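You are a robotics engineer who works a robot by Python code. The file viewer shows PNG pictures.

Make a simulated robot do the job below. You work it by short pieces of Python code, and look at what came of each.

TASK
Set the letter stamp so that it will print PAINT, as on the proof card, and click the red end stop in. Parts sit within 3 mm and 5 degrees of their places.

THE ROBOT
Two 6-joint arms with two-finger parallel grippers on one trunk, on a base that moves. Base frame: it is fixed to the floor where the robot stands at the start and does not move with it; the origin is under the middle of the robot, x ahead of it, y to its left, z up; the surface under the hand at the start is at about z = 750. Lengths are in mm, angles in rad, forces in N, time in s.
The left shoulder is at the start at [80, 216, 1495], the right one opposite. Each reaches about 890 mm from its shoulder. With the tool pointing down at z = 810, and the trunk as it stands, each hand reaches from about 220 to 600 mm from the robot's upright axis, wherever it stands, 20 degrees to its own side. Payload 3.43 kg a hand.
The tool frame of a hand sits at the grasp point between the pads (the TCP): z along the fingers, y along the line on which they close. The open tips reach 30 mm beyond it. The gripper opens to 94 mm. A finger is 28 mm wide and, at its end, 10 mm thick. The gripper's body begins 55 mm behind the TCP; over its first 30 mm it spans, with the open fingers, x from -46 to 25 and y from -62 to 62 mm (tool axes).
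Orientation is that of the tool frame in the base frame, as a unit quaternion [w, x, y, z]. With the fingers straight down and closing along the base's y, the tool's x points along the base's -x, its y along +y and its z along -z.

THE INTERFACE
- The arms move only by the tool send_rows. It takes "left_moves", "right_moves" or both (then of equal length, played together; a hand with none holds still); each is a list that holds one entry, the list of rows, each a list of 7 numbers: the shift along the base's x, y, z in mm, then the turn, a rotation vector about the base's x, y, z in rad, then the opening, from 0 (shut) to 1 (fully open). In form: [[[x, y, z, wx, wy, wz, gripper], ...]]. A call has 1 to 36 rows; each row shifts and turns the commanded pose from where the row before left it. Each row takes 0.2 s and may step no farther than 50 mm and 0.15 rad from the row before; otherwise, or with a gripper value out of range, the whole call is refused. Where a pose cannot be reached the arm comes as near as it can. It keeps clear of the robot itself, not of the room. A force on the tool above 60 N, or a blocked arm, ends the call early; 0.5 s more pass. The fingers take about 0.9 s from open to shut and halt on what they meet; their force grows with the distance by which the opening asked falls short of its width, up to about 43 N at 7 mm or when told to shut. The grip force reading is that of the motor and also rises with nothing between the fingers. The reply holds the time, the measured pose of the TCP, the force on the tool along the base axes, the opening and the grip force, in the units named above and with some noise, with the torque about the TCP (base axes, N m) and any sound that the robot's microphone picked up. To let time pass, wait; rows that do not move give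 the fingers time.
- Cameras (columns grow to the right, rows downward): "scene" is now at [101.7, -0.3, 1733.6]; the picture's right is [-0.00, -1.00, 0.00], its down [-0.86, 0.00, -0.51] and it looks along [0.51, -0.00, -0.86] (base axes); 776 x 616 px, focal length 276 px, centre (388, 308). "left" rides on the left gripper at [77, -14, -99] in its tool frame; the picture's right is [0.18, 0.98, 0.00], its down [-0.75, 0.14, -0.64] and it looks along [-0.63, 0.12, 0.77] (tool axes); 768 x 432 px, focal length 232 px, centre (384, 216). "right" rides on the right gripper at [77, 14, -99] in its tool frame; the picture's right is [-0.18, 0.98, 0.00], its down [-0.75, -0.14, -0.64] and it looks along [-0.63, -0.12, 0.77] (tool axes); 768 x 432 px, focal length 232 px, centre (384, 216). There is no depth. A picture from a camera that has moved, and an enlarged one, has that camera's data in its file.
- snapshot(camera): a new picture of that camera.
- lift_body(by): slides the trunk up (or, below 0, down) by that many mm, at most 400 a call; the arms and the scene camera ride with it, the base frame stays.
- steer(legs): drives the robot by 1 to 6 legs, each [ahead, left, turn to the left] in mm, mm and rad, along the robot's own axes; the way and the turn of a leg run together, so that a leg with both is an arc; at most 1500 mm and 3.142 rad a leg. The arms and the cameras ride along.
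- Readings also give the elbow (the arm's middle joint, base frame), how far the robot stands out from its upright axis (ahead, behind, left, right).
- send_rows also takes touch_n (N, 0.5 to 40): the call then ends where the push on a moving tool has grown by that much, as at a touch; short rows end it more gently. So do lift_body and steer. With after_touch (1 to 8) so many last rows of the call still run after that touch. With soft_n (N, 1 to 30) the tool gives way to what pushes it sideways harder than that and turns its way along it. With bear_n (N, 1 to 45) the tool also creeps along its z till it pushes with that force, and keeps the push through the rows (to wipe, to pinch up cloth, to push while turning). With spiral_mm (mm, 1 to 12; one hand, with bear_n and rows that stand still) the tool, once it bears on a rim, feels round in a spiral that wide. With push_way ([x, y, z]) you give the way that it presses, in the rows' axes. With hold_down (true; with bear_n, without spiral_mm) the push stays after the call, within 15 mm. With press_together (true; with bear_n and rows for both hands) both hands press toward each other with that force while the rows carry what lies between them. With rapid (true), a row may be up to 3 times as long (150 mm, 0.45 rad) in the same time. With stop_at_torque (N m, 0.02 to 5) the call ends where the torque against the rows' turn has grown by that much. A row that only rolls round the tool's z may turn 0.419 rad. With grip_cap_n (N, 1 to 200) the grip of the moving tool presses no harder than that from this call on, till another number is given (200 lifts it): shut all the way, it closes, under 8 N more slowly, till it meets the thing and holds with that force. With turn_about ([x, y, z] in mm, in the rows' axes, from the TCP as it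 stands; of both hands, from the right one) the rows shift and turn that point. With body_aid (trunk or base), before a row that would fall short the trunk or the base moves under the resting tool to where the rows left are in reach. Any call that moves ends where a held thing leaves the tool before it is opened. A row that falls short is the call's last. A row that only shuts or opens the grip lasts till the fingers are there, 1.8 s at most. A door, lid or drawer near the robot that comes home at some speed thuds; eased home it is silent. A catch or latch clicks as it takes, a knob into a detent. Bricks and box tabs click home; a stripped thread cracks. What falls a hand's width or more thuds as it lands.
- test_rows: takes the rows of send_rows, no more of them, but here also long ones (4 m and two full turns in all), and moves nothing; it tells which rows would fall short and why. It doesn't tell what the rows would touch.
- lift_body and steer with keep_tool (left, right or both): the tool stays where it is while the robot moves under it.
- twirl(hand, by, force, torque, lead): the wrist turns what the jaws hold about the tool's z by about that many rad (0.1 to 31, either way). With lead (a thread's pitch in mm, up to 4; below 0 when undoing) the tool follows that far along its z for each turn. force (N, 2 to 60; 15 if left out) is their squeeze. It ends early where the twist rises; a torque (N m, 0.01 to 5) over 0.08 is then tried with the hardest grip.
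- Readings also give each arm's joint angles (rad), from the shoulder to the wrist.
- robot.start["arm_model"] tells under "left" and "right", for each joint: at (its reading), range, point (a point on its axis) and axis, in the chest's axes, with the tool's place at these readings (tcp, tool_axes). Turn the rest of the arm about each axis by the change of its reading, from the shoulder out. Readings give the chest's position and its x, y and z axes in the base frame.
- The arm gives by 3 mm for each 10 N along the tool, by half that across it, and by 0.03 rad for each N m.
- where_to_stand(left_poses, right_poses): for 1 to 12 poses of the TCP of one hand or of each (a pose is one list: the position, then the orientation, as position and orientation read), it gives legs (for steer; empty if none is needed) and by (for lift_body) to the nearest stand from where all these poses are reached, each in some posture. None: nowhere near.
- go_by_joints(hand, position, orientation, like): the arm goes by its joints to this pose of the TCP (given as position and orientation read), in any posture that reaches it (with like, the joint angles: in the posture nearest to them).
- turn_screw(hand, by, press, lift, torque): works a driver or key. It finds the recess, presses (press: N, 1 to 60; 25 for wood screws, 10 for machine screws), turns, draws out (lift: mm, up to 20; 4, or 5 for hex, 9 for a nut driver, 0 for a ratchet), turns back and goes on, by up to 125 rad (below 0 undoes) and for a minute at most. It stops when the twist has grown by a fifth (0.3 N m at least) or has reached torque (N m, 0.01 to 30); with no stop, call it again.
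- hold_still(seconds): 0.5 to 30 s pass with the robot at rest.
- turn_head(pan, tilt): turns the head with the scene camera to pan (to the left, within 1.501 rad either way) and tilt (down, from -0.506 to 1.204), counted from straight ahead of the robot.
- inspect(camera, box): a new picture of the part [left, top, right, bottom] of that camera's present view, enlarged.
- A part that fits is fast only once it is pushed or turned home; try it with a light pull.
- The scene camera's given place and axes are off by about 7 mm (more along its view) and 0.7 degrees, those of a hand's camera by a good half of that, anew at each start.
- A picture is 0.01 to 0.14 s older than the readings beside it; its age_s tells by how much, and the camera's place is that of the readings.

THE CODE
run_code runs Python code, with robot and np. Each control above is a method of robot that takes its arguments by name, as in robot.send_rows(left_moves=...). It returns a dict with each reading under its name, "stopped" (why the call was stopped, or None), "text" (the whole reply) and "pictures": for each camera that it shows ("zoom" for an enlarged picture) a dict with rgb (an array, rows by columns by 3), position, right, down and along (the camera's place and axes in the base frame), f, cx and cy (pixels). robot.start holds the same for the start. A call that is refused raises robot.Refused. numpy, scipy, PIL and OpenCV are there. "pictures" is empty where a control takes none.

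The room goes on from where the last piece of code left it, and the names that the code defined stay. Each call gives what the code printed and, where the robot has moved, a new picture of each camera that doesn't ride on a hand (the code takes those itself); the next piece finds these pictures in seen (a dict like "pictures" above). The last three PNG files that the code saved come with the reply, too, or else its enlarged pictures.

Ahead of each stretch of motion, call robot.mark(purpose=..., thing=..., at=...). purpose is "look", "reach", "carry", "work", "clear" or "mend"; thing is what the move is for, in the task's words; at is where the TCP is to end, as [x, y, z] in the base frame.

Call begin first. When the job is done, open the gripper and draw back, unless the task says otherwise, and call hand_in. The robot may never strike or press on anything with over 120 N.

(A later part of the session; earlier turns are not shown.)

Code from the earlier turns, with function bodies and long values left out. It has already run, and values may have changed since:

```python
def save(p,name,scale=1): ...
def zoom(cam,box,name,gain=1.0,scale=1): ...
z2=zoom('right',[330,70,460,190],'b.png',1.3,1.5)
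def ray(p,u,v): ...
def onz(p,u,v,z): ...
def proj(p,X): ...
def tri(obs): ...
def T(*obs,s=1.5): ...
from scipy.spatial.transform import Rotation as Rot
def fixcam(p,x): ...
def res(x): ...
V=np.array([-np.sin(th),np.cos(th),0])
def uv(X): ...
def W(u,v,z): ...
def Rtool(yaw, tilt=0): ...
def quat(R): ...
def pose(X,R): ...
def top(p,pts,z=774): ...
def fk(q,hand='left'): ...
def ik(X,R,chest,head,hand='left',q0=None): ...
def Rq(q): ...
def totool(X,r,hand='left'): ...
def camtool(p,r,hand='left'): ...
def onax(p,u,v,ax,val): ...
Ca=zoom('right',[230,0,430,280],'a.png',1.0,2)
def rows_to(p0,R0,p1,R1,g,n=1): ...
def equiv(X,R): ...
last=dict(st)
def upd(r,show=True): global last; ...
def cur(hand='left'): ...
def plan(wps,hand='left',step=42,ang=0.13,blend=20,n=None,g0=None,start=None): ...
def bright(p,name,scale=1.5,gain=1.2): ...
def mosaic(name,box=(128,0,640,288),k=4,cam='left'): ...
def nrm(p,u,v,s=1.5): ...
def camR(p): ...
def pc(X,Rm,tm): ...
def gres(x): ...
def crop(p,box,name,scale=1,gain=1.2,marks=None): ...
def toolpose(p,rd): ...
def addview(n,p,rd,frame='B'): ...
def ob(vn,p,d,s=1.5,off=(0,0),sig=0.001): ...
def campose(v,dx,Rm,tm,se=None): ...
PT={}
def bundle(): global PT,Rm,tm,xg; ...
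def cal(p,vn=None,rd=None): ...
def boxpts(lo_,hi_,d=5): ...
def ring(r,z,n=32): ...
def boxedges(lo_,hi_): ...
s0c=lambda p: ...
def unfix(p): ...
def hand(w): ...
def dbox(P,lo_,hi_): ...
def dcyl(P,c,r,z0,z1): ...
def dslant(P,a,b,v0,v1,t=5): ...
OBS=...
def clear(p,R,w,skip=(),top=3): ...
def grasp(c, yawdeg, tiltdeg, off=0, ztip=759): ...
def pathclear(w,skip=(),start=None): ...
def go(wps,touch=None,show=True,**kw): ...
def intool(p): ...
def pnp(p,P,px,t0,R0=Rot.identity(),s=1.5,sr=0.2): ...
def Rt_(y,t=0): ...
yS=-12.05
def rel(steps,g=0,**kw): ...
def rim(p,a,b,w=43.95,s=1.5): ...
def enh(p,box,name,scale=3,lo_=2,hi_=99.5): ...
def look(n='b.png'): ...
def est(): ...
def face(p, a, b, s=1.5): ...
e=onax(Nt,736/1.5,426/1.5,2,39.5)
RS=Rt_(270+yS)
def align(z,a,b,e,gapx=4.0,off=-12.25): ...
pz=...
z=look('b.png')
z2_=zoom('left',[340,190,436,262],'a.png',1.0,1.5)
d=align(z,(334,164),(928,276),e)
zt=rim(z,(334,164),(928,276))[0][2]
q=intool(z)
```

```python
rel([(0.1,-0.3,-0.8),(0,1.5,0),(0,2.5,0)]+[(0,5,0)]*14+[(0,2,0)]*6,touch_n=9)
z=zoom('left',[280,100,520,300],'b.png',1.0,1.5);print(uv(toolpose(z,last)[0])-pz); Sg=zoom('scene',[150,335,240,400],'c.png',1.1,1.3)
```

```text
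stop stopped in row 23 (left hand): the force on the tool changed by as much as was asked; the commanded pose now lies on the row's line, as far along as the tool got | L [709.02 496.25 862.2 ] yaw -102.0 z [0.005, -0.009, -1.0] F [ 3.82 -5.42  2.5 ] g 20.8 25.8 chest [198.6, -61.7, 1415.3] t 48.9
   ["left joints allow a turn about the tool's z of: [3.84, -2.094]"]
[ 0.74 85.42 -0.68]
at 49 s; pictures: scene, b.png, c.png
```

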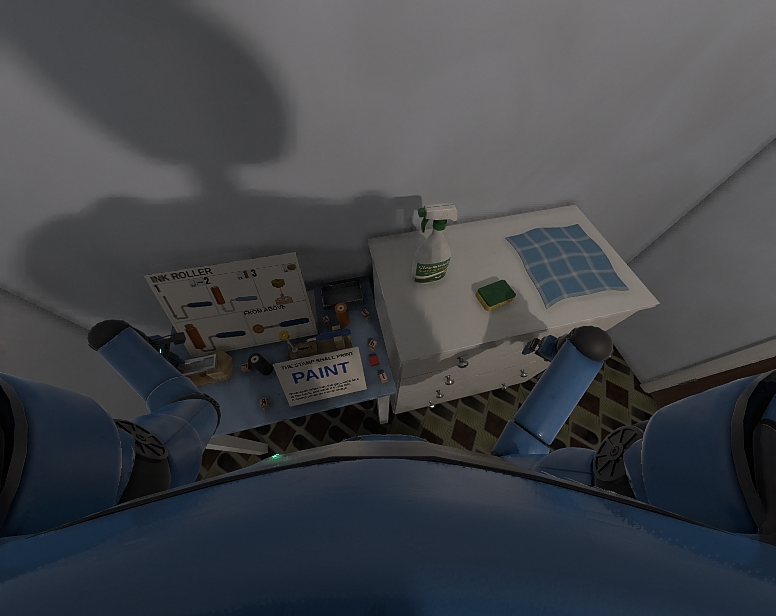

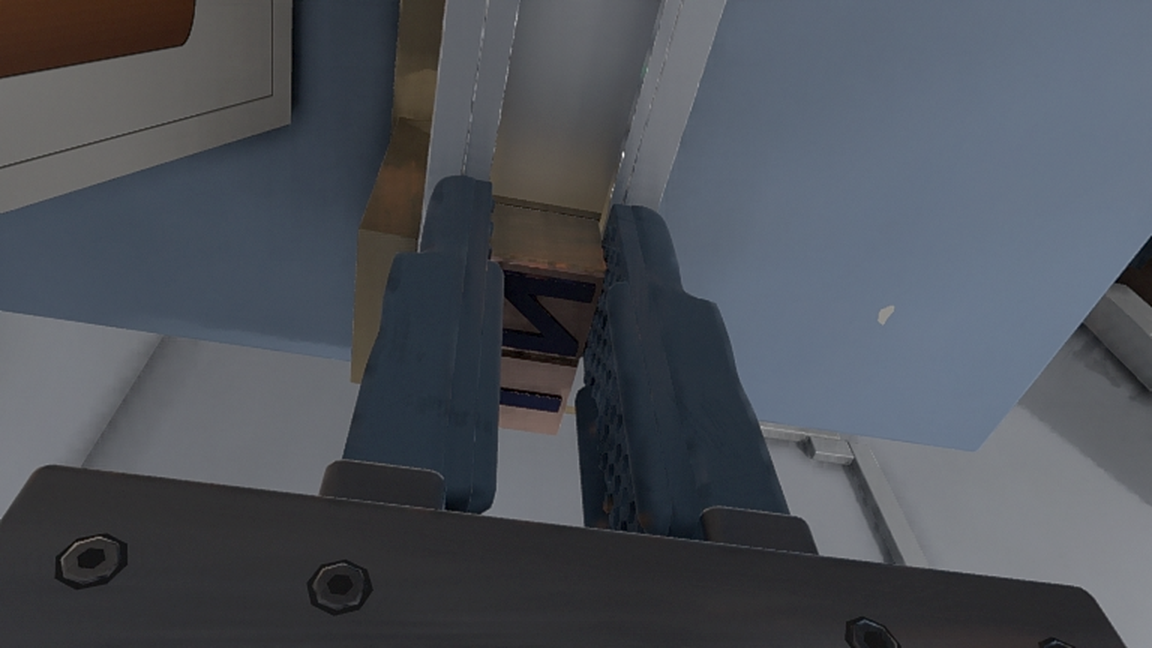

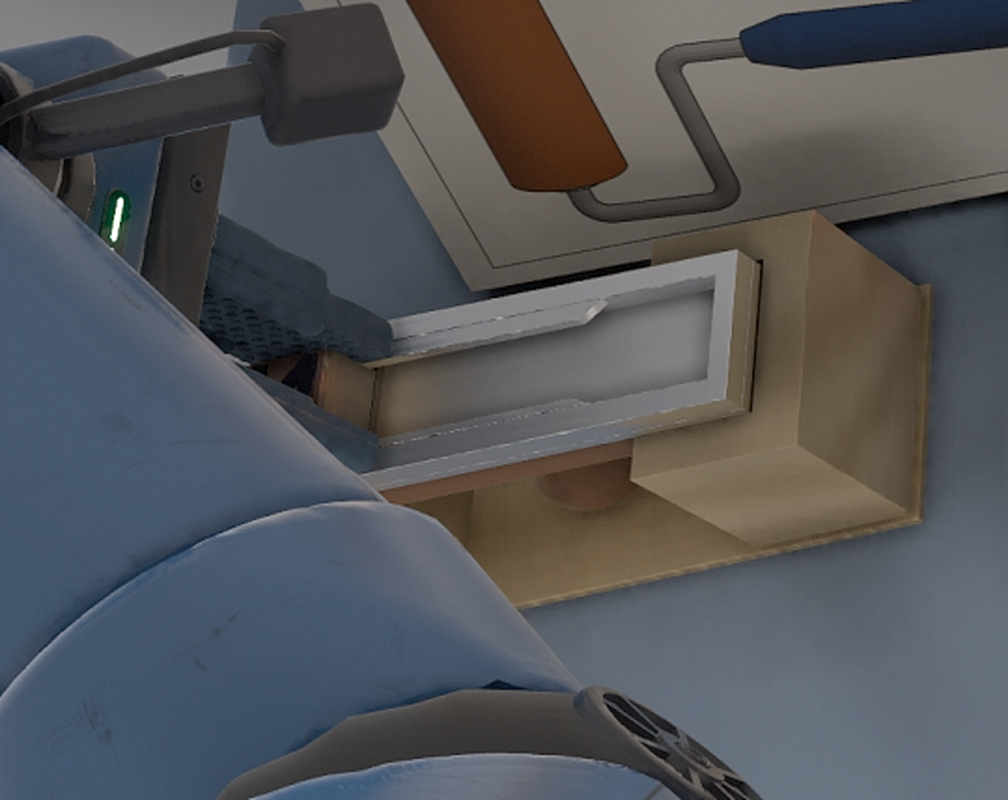

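```python
del OBS['N']; OBS['set']=lambda P:dbox(P,[697,491,800],[720,533,845])
def lean(R,deg): return Rot.from_rotvec(-V*np.radians(deg))*R   # tips toward +u
Ic=np.mean([uv(PT['I%d'%i]) for i in range(4)],0); dI=PT['I0']+PT['I1']-PT['I2']-PT['I3']; eI=PT['I0']+PT['I3']-PT['I1']-PT['I2']
print(Ic,np.degrees(np.arctan2(dI[1],dI[0]))+90,np.degrees(np.arctan2(eI[1],eI[0])))
yI=85.3;tI=-8
pg,Rg=grasp(Ic,yI,tI,-6.5,761.5); ax=-Rg.as_matrix()[:,2]
print(clear(pg,Rg,38,('I','table')))
p0,R0=est(); p0=p0+W(-0.5,0.8,-0.7); R0=RS
wps=[(p0+[0,0,35],R0,0.42),(W(708,340,948),lean(Rt_(212),3),0.42),(W(690,130,952),lean(Rt_(148),5),0.4),(W(590,-62,952),Rt_(yI+3,tI),0.4),(pg+ax*115,Rg,0.4),(pg+ax*18,Rg,0.4)]
rows=plan(wps,g0=0.42,start=(p0,R0),blend=15,ang=0.135)
print(len(rows),pathclear(39,('I','table'),(p0,R0)))
print(robot.test_rows(left_moves=[rows])['text'])
```

```text
[558.27 -98.18 771.12] 86.26268332037026 84.61879147089485
[(17.6, 'back', 'cab'), (18.2, 'fing', 'X'), (20.4, 'body', 'card')]
28 [(7.8, 'fing', 'set'), (11.5, 'back', 'slab'), (16.0, 'fing', 'nut'), (17.7, 'fing', 'card')]
every row is in reach
at 49 s; pictures: scene
```

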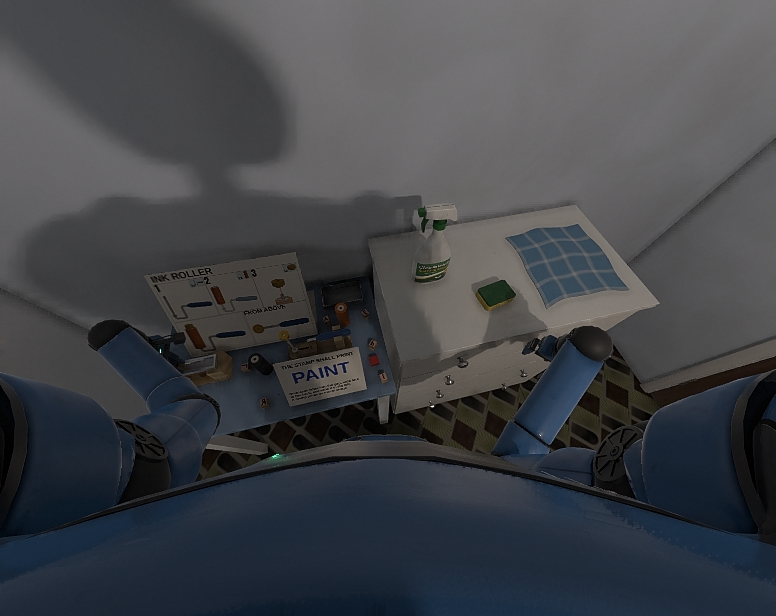

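```python
robot.mark(purpose='clear',thing='letter N',at=[float(a) for a in p0+[0,0,35]])
upd(robot.send_rows(left_moves=[[[0,0,0,0,0,0,0.42]]]))
p0,R0=est()
wps=[(p0+[0,0,35],R0,0.42),(W(708,340,954),lean(Rt_(212),4),0.42),(W(690,130,960),lean(Rt_(148),7),0.4),(W(585,-60,957),lean(Rt_(yI+3,tI),2),0.4),(pg+ax*115+4*V,Rg,0.4),(pg+ax*14,Rg,0.4)]
rows=plan(wps,g0=0.42,start=(p0,R0),blend=15,ang=0.135,step=40)+[[*map(float,-ax*9),0,0,0,0.4],[*map(float,-ax*5),0,0,0,0.4]]
pcl=pathclear(39,('I','table'),(p0,R0));print(len(rows),pcl)
t=robot.test_rows(left_moves=[rows])['text'];print(t)
if 'short' not in t:
    robot.mark(purpose='reach',thing='letter I',at=[float(a) for a in pg])
    upd(robot.send_rows(left_moves=[rows]));print(uv(pg))
    z=zoom('left',[315,100,459,181],'b.png',1.1,1.5);z['rd']=dict(last);print(uv(toolpose(z,last)[0]))
    Sg=zoom('scene',[155,335,245,400],'c.png',1.1,1.3)
```

```text
stop None | L [707.38 497.23 862.1 ] yaw -102.0 z [-0.001, -0.004, -1.0] F [ 0.66  0.24 -0.6 ] g 40.2 0.1 chest [199.2, -60.2, 1415.0] t 51.1
   ['left_mean force: [-0.17, -0.12, 0.21]', 'right_mean force: [-0.3, 0.11, -0.06]', "left joints allow a turn about the tool's z of: [3.84, -2.094]"]
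31 [(7.5, 'fing', 'set'), (12.3, 'back', 'slab'), (22.9, 'fing', 'nut'), (23.3, 'fing', 'card')]
every row is in reach
stop None | L [555.66 -98.77 789.6 ] yaw 85.4 z [0.018, -0.14, -0.99] F [ 0.5  -0.92  0.6 ] g 36.9 0.0 chest [199.2, -60.5, 1415.0] t 57.6
   ["left joints allow a turn about the tool's z of: [2.269, -3.491]"]
[ 558.56 -100.48  791.21]
[555.63 -98.99 790.37]
at 58 s; pictures: scene, b.png, c.png
```

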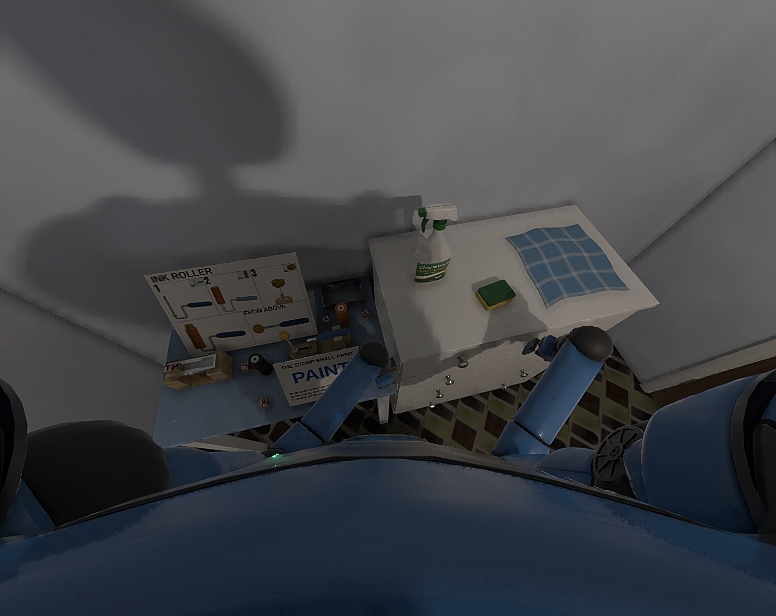

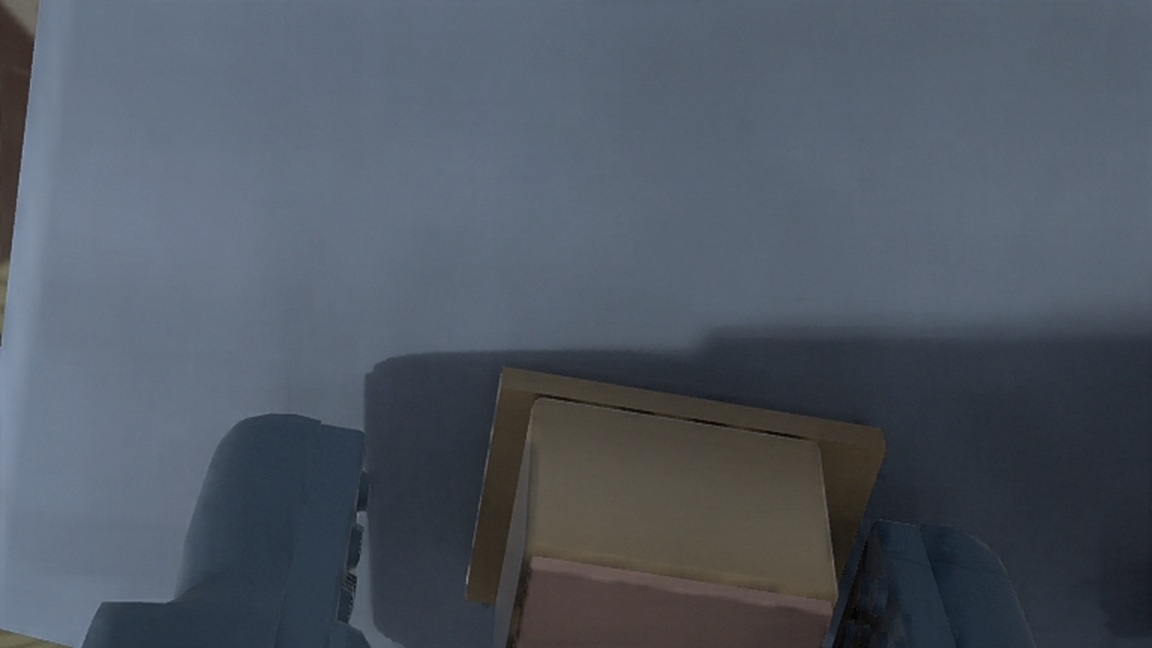

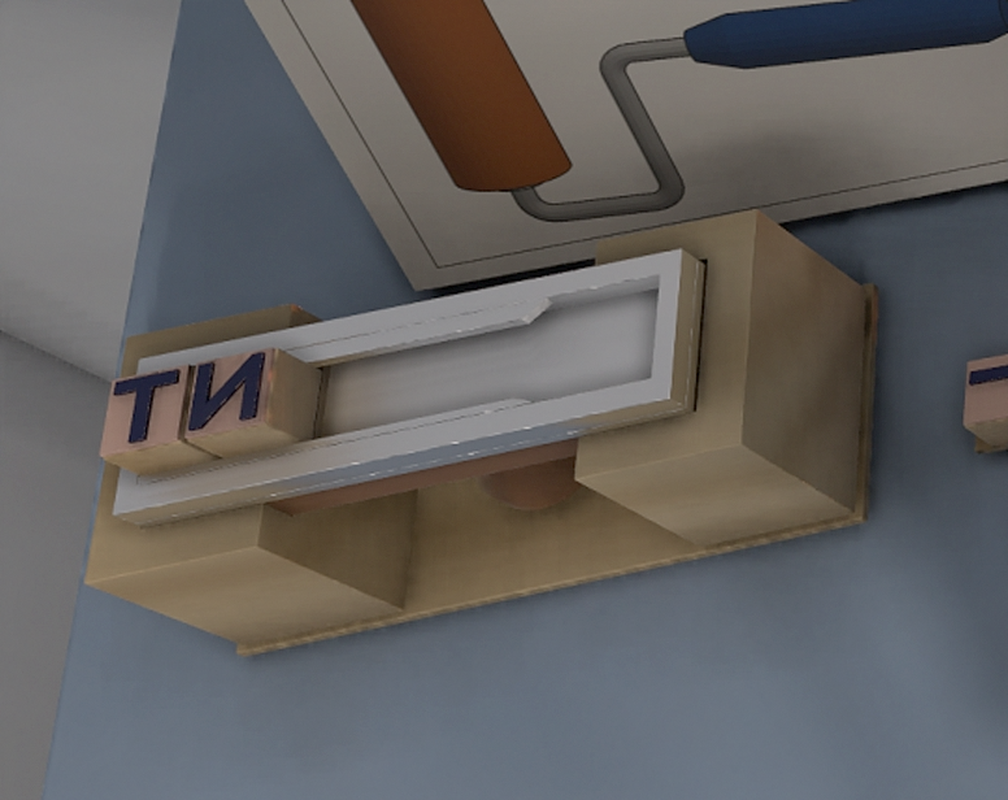

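```python
def lev(p,tilt):
    Q=Rot.from_rotvec([0,np.radians(tilt),0]);M=(Q*Rm).as_matrix();q=dict(p);q.update(position=Q.apply(tm),right=M[:,0],down=M[:,1],along=M[:,2]);return q
def pair(q,a,b,w,s=1.5):
    A=onax(q,a[0]/s,a[1]/s,2,50);Bq=onax(q,b[0]/s,b[1]/s,2,50);k=w/np.linalg.norm(A-Bq);o=q['position']
    return o+(A-o)*k,o+(Bq-o)*k
q=lev(z,tI);a,b=pair(q,(504,366),(882,428),30.0);print(a,b)
zz=790.4-747.3;a,b=onax(q,504/1.5,366/1.5,2,zz),onax(q,882/1.5,428/1.5,2,zz);print(a,b,np.linalg.norm(a-b))
b1,b2=onax(q,535/1.5,397/1.5,2,zz-3.3),onax(q,820/1.5,444/1.5,2,zz-3.3);print(b1,b2,onax(q,501/1.5,382/1.5,2,zz-3),onax(q,465/1.5,599/1.5,2,zz-3))
print('finger lead',Rot.from_rotvec([0,np.radians(tI),0]).apply([[14,0,30],[14,0,17]]))
c=(b1+b2)/2; lead=Rot.from_rotvec([0,np.radians(tI),0]).apply([14,0,17])[0]
d=Rt_(yI).apply([c[0]-(lead+1.2),c[1]-0.7,0])+[0,0,1.0];print(uv(d))
upd(robot.send_rows(left_moves=[[[*map(float,d),0,0,0,0.36],[0,0,0,0,0,0,0.0]]],grip_cap_n=25))
Ig=look()
```

```text
[ 9.3  -9.22 43.11] [ 9.72 20.78 43.11]
[ 9.3  -9.22 43.1 ] [ 9.73 20.78 43.1 ] 29.99723489027045
[ 9.16 -6.67 39.8 ] [ 9.41 15.6  39.8 ] [ 9.73 -9.38 40.1 ] [-11.02  -9.09  40.1 ]
finger lead [[ 9.69  0.   31.66]
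 [11.5   0.   18.78]]
[ 4.17 -2.9   1.  ]
stop None | L [ 560.85 -101.04  791.1 ] yaw 85.4 z [0.018, -0.14, -0.99] F [-0.15  0.68  0.3 ] g 21.1 23.9 chest [199.1, -60.3, 1415.0] t 59.1
   ["left joints allow a turn about the tool's z of: [2.269, -3.491]"]
pose [ 560.4  -101.42  791.74]
at 59 s; pictures: scene, b.png
```

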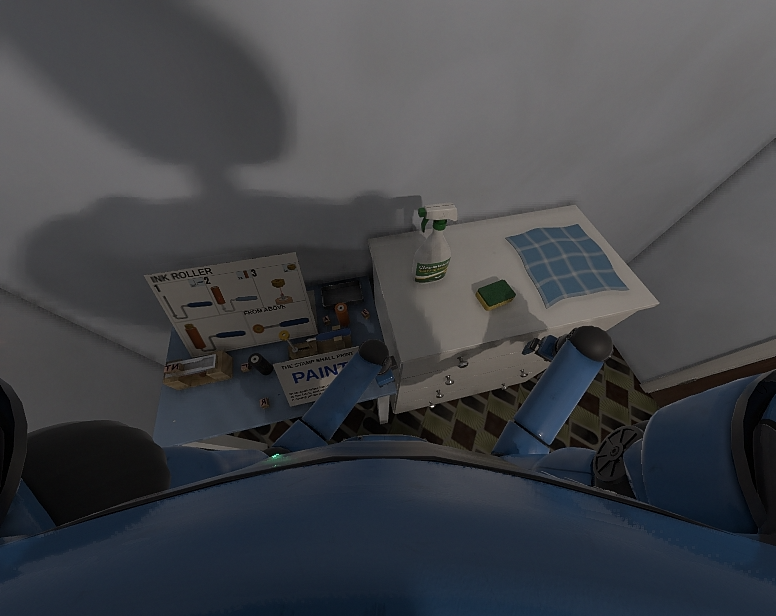

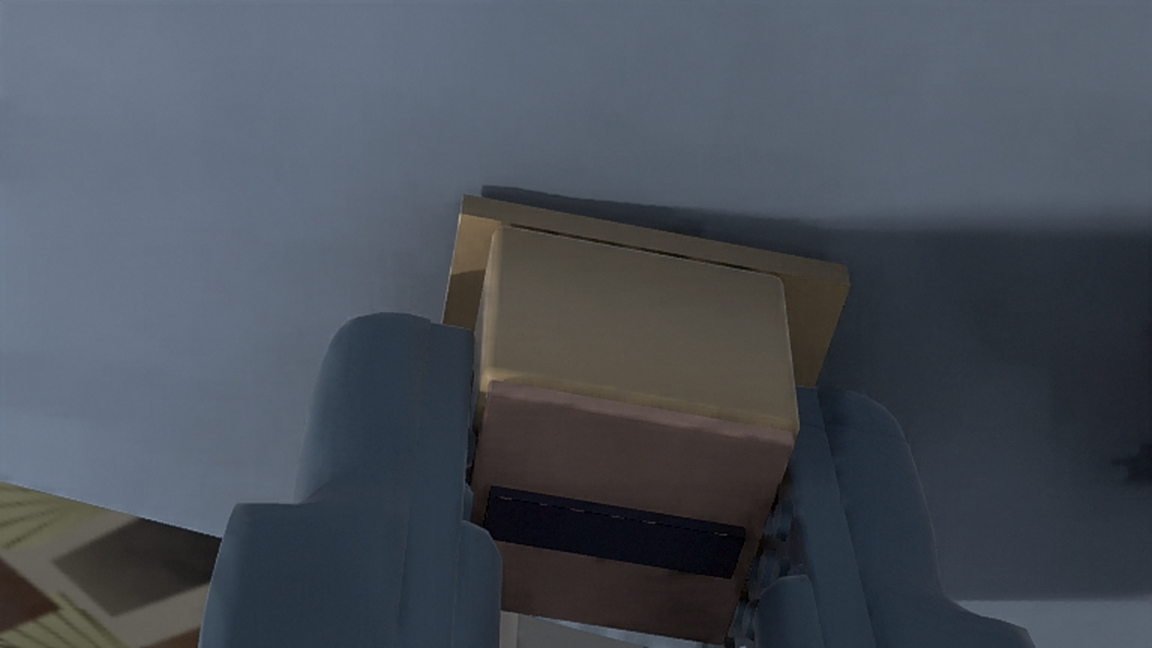

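```python
LM=np.array([[10,-13.8,0],[10,16.2,0],[9.9,-11,-3.2],[9.9,11,-3.2],[9.55,-10.4,-24.2],[9.55,10.4,-24.2],[-9.55,10.4,-24.2]])
Rl,tl=pnp(Ig,LM,[(464,194),(847,265),(495,224),(783,278),(491,395),(791,446),(727,644)],[8,0,43],Rot.from_rotvec([0,np.radians(-tI),0]))
Q=Rot.from_rotvec([0,np.radians(tI),0]);print(Q.apply(Rl.apply(LM)+tl), Q.apply(tl))
RL_=Rt_(90+yS,tI)
pS=W(708.0,416.3,827.5+5)-RL_.apply(tl);print(uv(pS))
p0,R0=est()
wps=[(p0+ax*115+4*V,R0,0),(W(585,-60,965),lean(Rt_(yI,tI),4),0),(W(680,130,970),lean(Rt_(82,tI),8),0),(W(705,300,945),lean(RL_,3),0),(pS+[0,0,18],RL_,0)]
rows=plan(wps,g0=0,start=(p0,R0),blend=15,step=40)+[[0,0,-12,0,0,0,0],[0,0,-6,0,0,0,0]]
hand0=hand
def hand(w):
    h=hand0(w)
    if w<25 or HELD is not None and w<32: h['held']=HELD
    return h
HELD=Rl.apply(boxpts([-10,-14,-24],[10,16,0]))+tl
print(len(rows),pathclear(22,('I','table'),(p0,R0)))
t=robot.test_rows(left_moves=[rows])['text'];print(t)
```

```text
rot deg [-0.07 -0.33 -0.18] t [ 8.49  0.97 43.24] sd [0.21 0.24 0.19] [0.14 0.08 0.32] rms 1.25
[[ 12.34 -12.86  44.07]
 [ 12.44  17.14  44.05]
 [ 12.27 -10.07  40.87]
 [ 12.34  11.93  40.85]
 [ 12.04  -9.48  19.87]
 [ 12.11  11.32  19.85]
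 [ -6.99  11.38  19.74]] [ 2.39  0.97 44.  ]
[707.03 413.91 876.5 ]
21 [(12.0, 'back', 'slab'), (13.7, 'held', 'nut'), (17.5, 'back', 'cab'), (23.2, 'held', 'card')]
every row is in reach
at 59 s; pictures: scene
```

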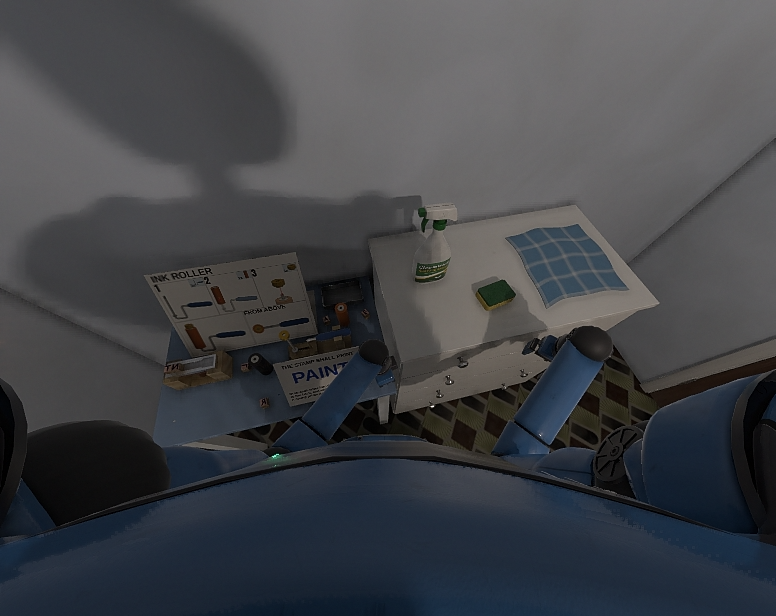

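```python
wps=[(p0+ax*115+4*V,R0,0),(W(585,-60,965),lean(Rt_(yI,tI),4),0),(W(665,140,973),lean(Rt_(82,tI),9),0),(W(700,300,950),lean(RL_,4),0),(pS+[0,0,18]+W(-1.5,1.5,0),RL_,0)]
rows=plan(wps,g0=0,start=(p0,R0),blend=15,step=40)+[[0,0,-12,0,0,0,0],[0,0,-6,0,0,0,0]]
print(pathclear(22,('I','table'),(p0,R0)));t=robot.test_rows(left_moves=[rows])['text'];print(t)
def lookL(n='b.png'):
    z=zoom('left',[315,90,475,180],n,1.0,1.5); z['rd']=dict(last); print('pose',uv(toolpose(z,last)[0])); return z
if 'short' not in t:
    robot.mark(purpose='carry',thing='letter I',at=[float(a) for a in pS-[0,0,14]])
    upd(robot.send_rows(left_moves=[rows]))
    z=lookL();enh(z,[180,60,600,360],'a.png',2.8);Sg=zoom('scene',[170,335,240,391],'c.png',1.1,1.3)
```

```text
[(12.1, 'back', 'slab'), (17.5, 'back', 'cab'), (20.0, 'held', 'nut'), (24.4, 'held', 'stamp')]
every row is in reach
stop None | L [705.77 413.76 876.  ] yaw 78.0 z [-0.003, -0.144, -0.99] F [-0.94  0.11  0.6 ] g 21.1 24.0 chest [199.3, -60.2, 1415.0] t 63.8
   ["left joints allow a turn about the tool's z of: [0.698, -5.061]"]
pose [705.77 414.85 876.66]
at 64 s; pictures: scene, b.png, a.png, c.png
```

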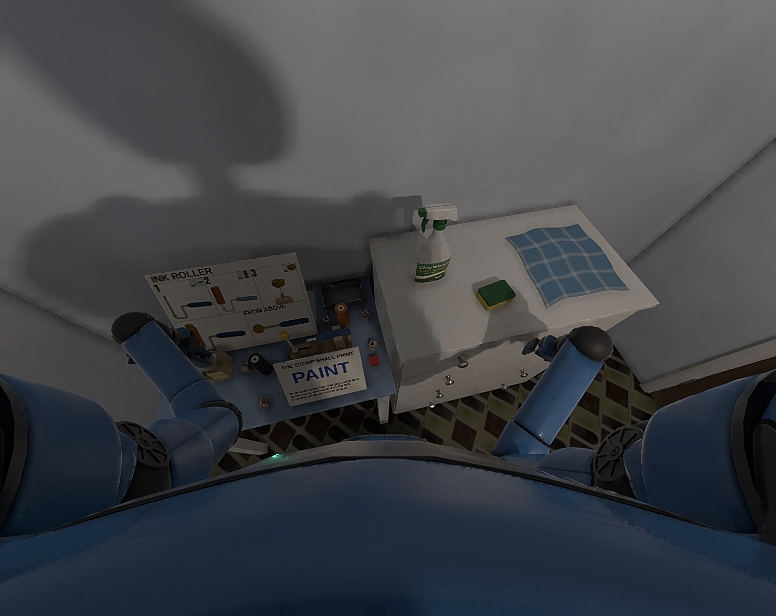

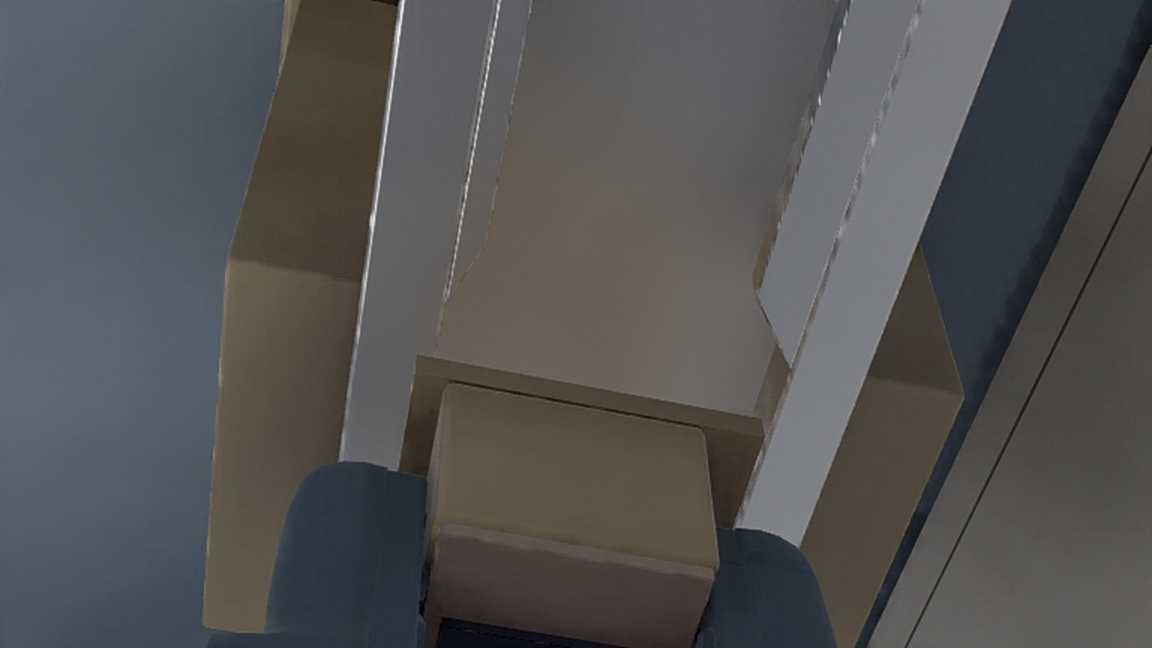

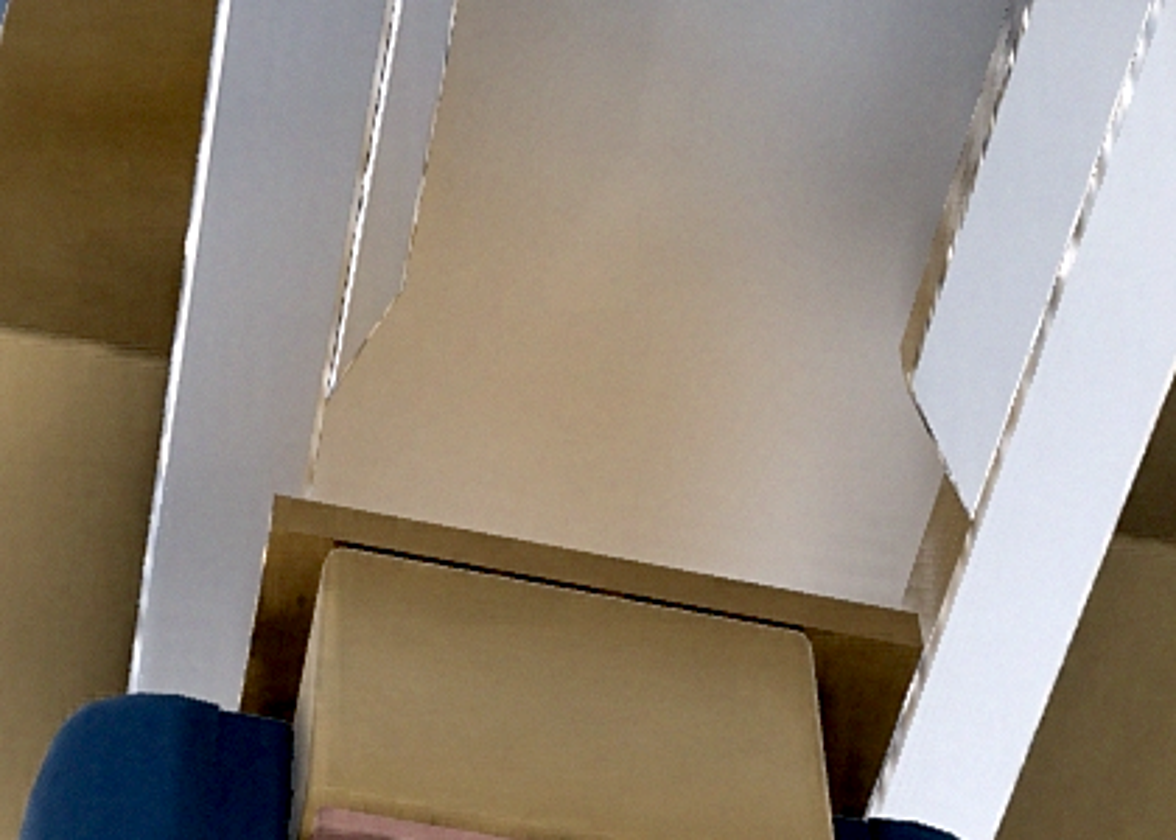

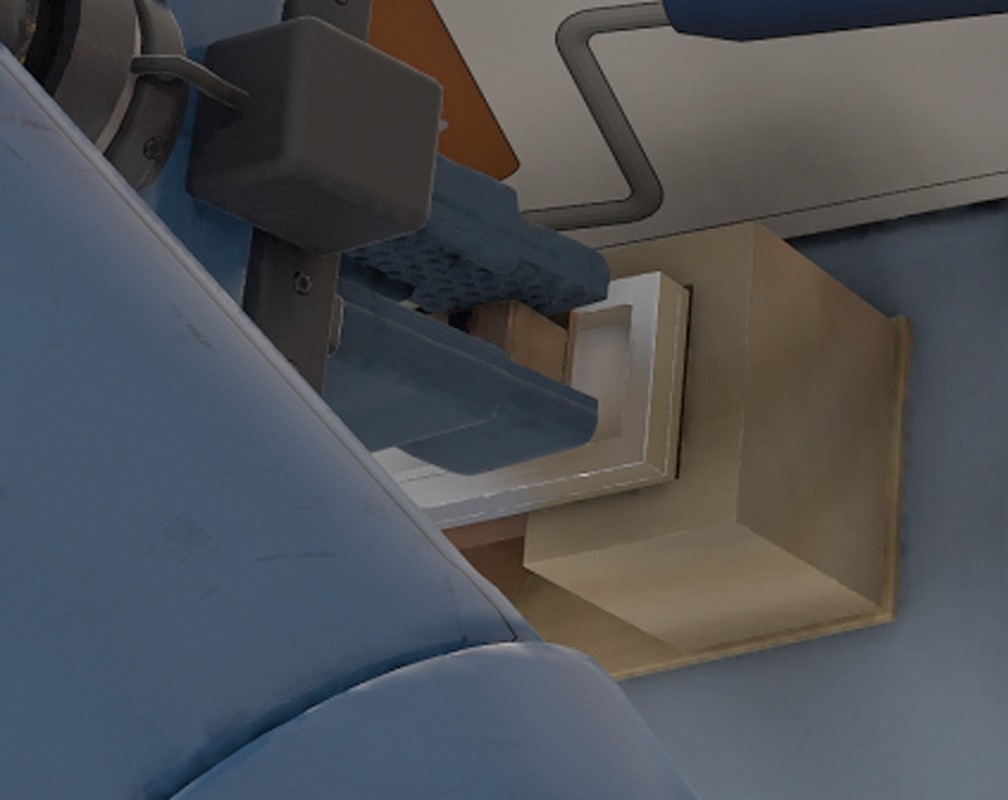

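```python
def alignL(z,tilt,fo_,bo_,lip,foot,gapx=4.5):
    q=lev(z,tilt);o=q['position']
    P=np.array([onax(q,a/1.5,b/1.5,2,50) for a,b in fo_+bo_+lip])
    fa,fb=pair(q,foot[0],foot[1],30.0);fc=(fa+fb)/2
    def yat(A,B_,x): return A[1]+(B_[1]-A[1])*(x-A[0])/(B_[0]-A[0])
    k=43.95/(yat(P[2],P[3],25)-yat(P[0],P[1],25));P=o+(P-o)*k
    x=fc[0]-10;yc=(yat(P[2],P[3],x)+yat(P[0],P[1],x))/2
    yaw=np.degrees(np.arctan(((P[0,1]-P[1,1])/(P[0,0]-P[1,0])+(P[2,1]-P[3,1])/(P[2,0]-P[3,0]))/2))
    d=np.array([P[4:,0].mean()-gapx-fc[0],yc-fc[1],P[0,2]-fc[2]])
    print('foot',fa,fb,'lips',P[4],P[5],'yaw',yaw.round(2),'shift',d);return d
footI=[(417,354),(762,419)]
d=alignL(z,tI,[(398,0),(340,455)],[(1010,0),(801,545)],[(445,302),(790,367)],footI)
rel([(d[1],d[0],-1.5),(0,0,-(d[2]-2.5))])
z=lookL();enh(z,[180,60,600,360],'a.png',2.8)
```

```text
foot [ 12.79 -12.91  43.57] [12.52 17.09 43.57] lips [ 15.7  -11.19  47.55] [15.56 18.99 47.55] yaw -0.05 shift [-1.53  1.62  3.99]
stop None | L [708.59 413.95 871.5 ] yaw 78.0 z [-0.003, -0.144, -0.99] F [ 1.08 -0.28  0.1 ] g 21.1 24.1 chest [199.3, -60.1, 1415.0] t 64.5
   ["left joints allow a turn about the tool's z of: [0.698, -5.061]"]
pose [707.88 414.29 872.1 ]
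at 65 s; pictures: scene, b.png, a.png
```

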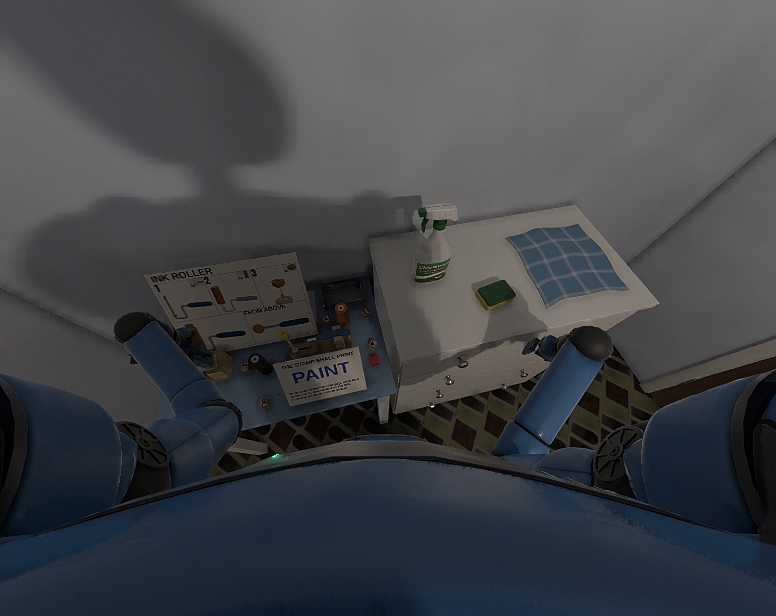

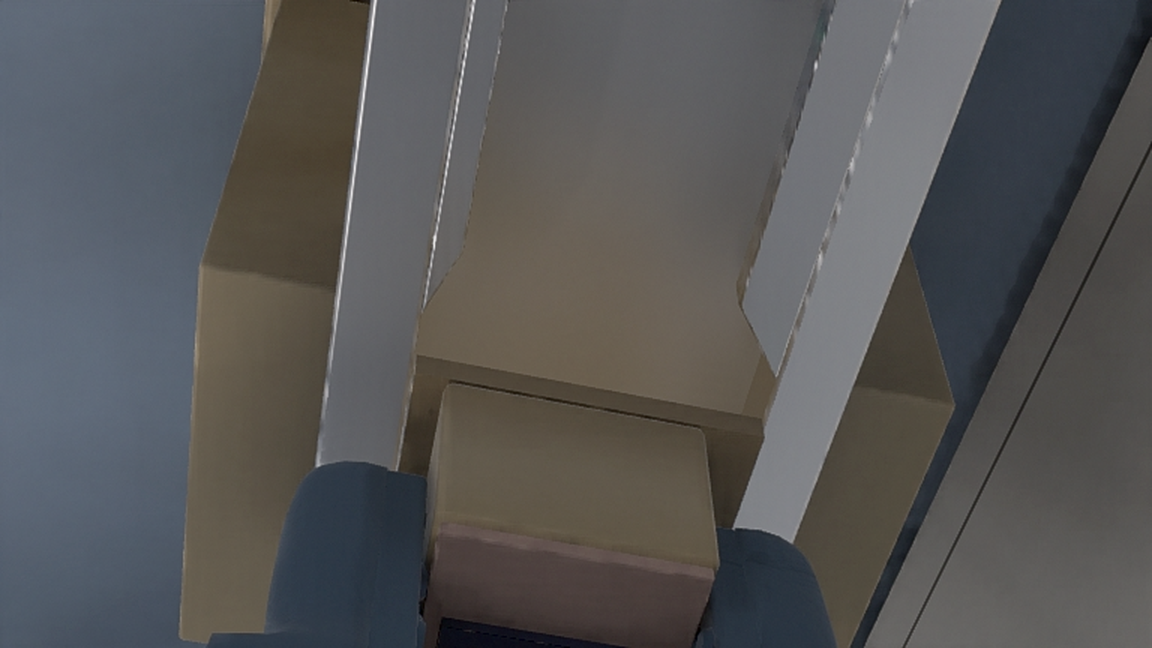

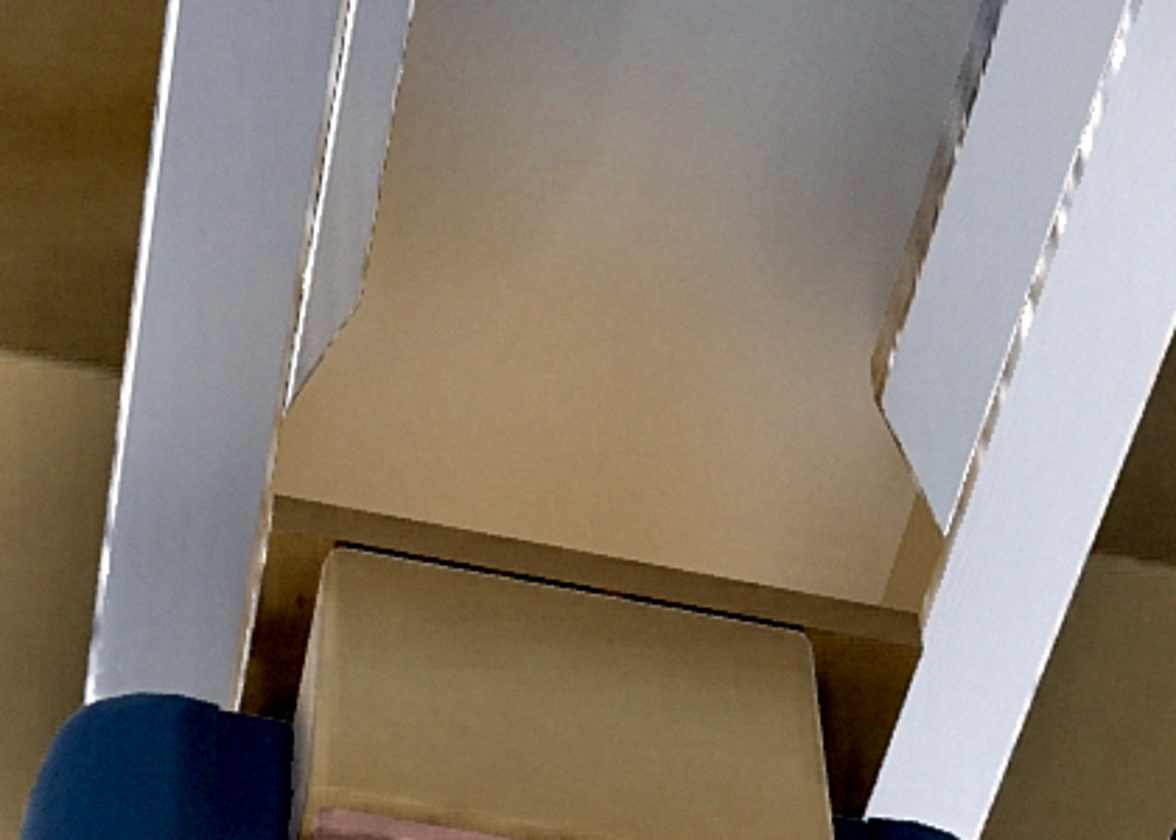

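```python
d=alignL(z,tI,[(370,0),(316,460)],[(1001,0),(795,540)],[(423,311),(777,377)],footI)
def drop_slide(d_u,name,travel,zmax,lk):
    global z,pz,Sg
    rel([(d_u,0,-1.0)]+[(0,0,-2)]*7,touch_n=4)
    z=lk('a.png'); pz=uv(toolpose(z,last)[0])
    if pz[2]<zmax:
        robot.mark(purpose='work',thing='letter '+name,at=[float(a) for a in W(pz[0],pz[1]+travel,pz[2])])
        n=int((travel-4-2)//5)
        rel([(0,1.5,-0.7),(0,2.5,0)]+[(0.04,5,0)]*n+[(0,2,0)]*int(np.ceil((travel+7-4-5*n)/2)),touch_n=8)
        z=zoom('left',[270,40,530,240],'b.png',1.0,1.5);print('slid',uv(toolpose(z,last)[0])-pz); Sg=zoom('scene',[150,335,240,400],'c.png',1.1,1.3)
if abs(d[1])<0.5: drop_slide(d[1]*0.7,'I',66.3,866,lookL)
```

```text
foot [ 12.79 -12.91  43.57] [12.52 17.09 43.57] lips [ 16.7  -12.98  43.56] [16.6  17.15 43.56] yaw 0.05 shift [-0.51 -0.34 -0.01]
stop stopped in row 8 (left hand): the force on the tool changed by as much as was asked; the commanded pose now lies on the row's line, as far along as the tool got | L [708.2  412.44 862.9 ] yaw 78.0 z [-0.002, -0.142, -0.99] F [1.22 0.05 0.4 ] g 21.1 23.8 chest [199.1, -60.3, 1415.0] t 66.5
   ["left joints allow a turn about the tool's z of: [0.698, -5.061]"]
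pose [708.06 413.56 863.39]
stop stopped in row 17 (left hand): the force on the tool changed by as much as was asked; the commanded pose now lies on the row's line, as far along as the tool got | L [706.86 476.67 864.2 ] yaw 78.0 z [-0.002, -0.152, -0.988] F [ 0.67 -3.64  3.2 ] g 21.1 23.6 chest [198.3, -63.4, 1413.0] t 70.5
   ["left joints allow a turn about the tool's z of: [0.698, -5.236]"]
slid [-1.14 63.02  0.49]
at 70 s; pictures: scene, a.png, b.png, c.png
```

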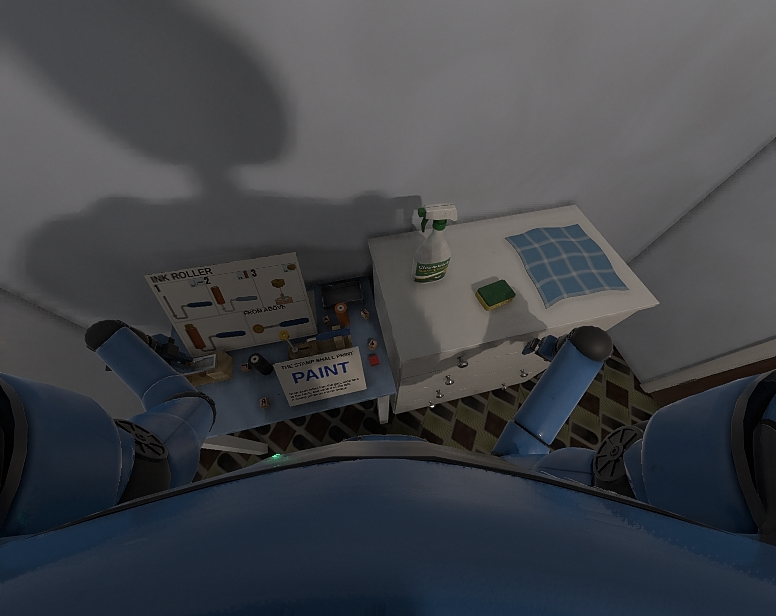

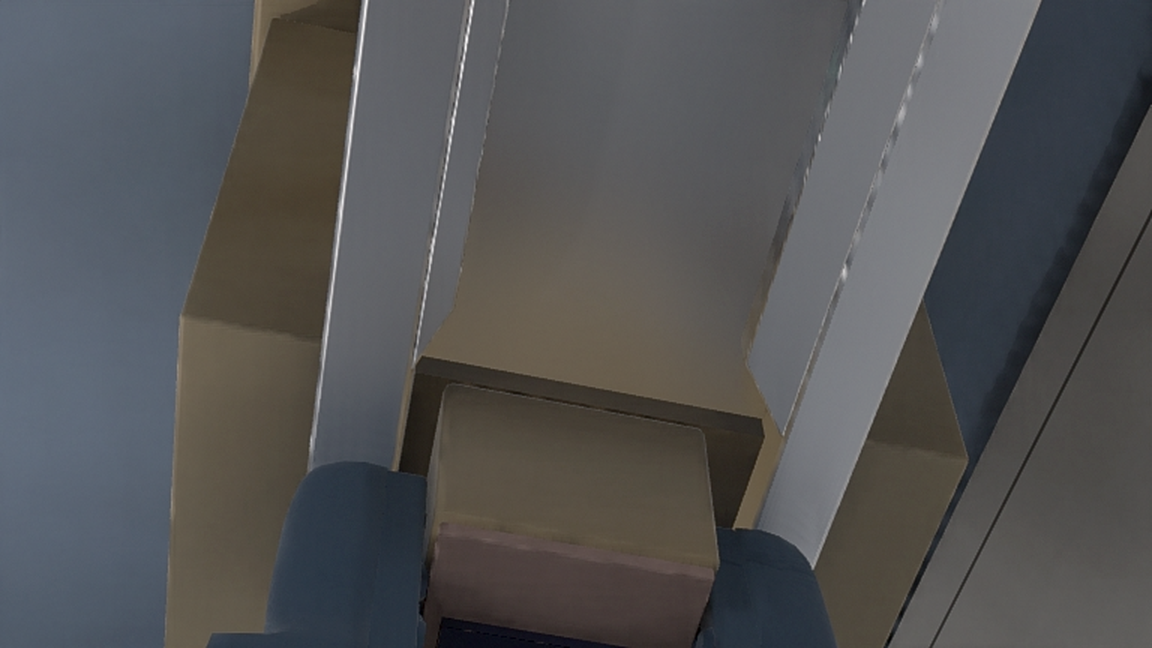

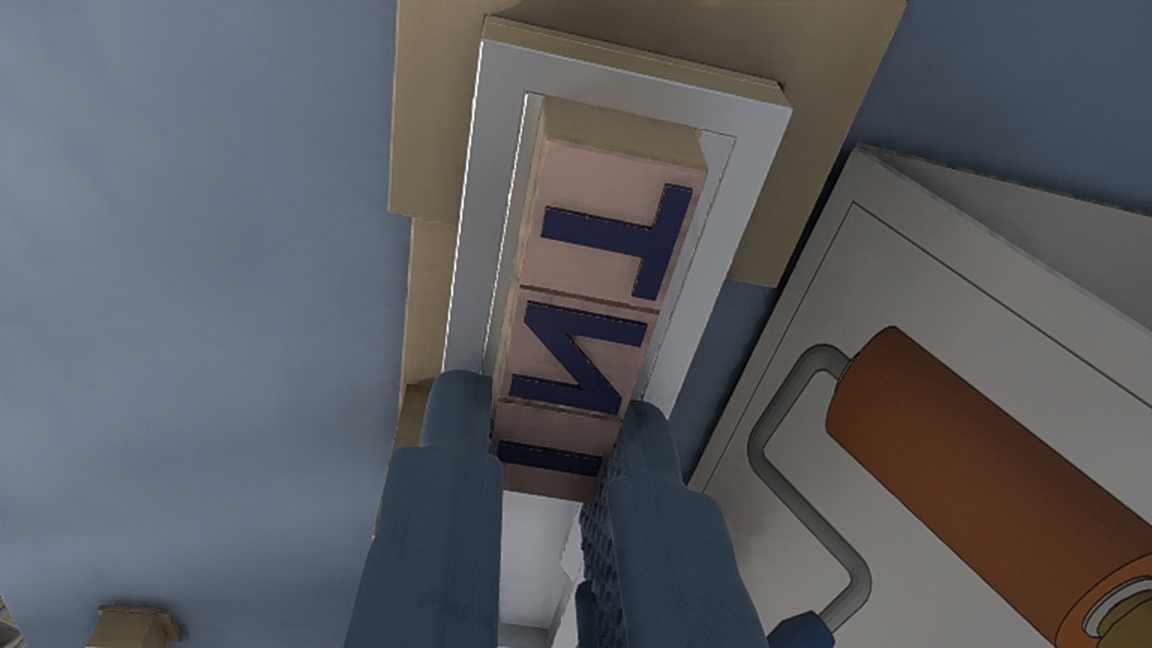

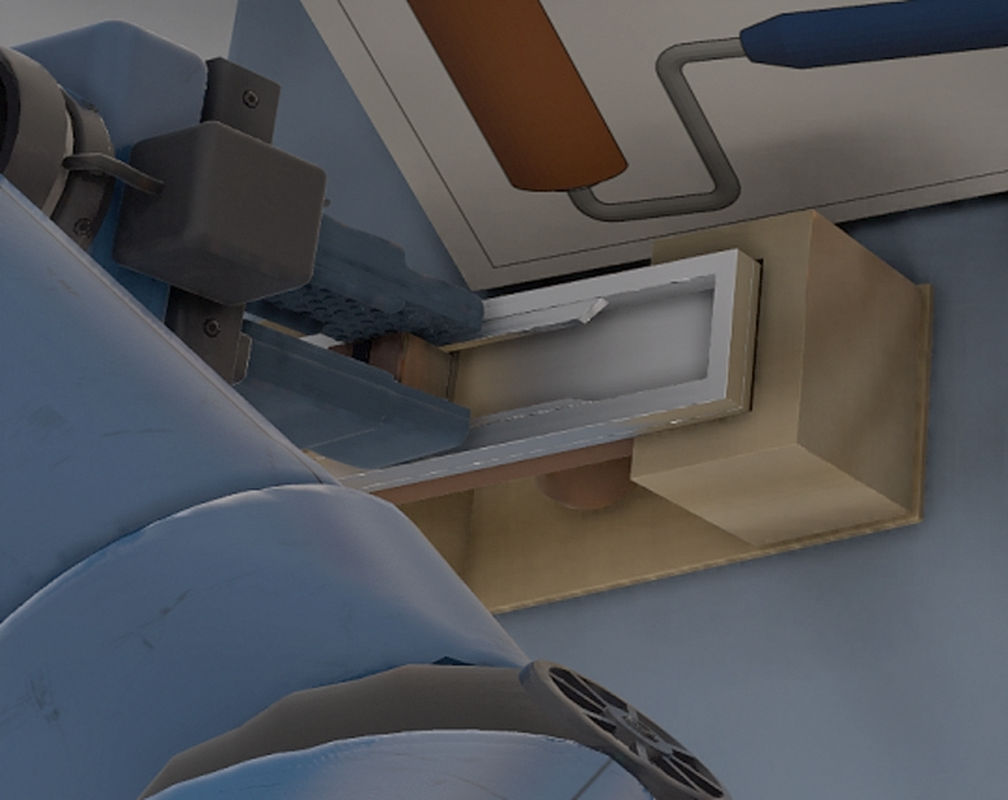

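```python
SgI=Sg; rdI=dict(last)
SA=zoom('scene',[285,275,375,360],'a.png',1.5,1.5)
SB=zoom('scene',[140,240,330,400],'b.png',1.3,1.5)
crop(cal(z2,'r0') if False else Ca,[380,180,768,432],'c.png',3.5,1.3)
```

```text
at 70 s; pictures: a.png, b.png, c.png
```

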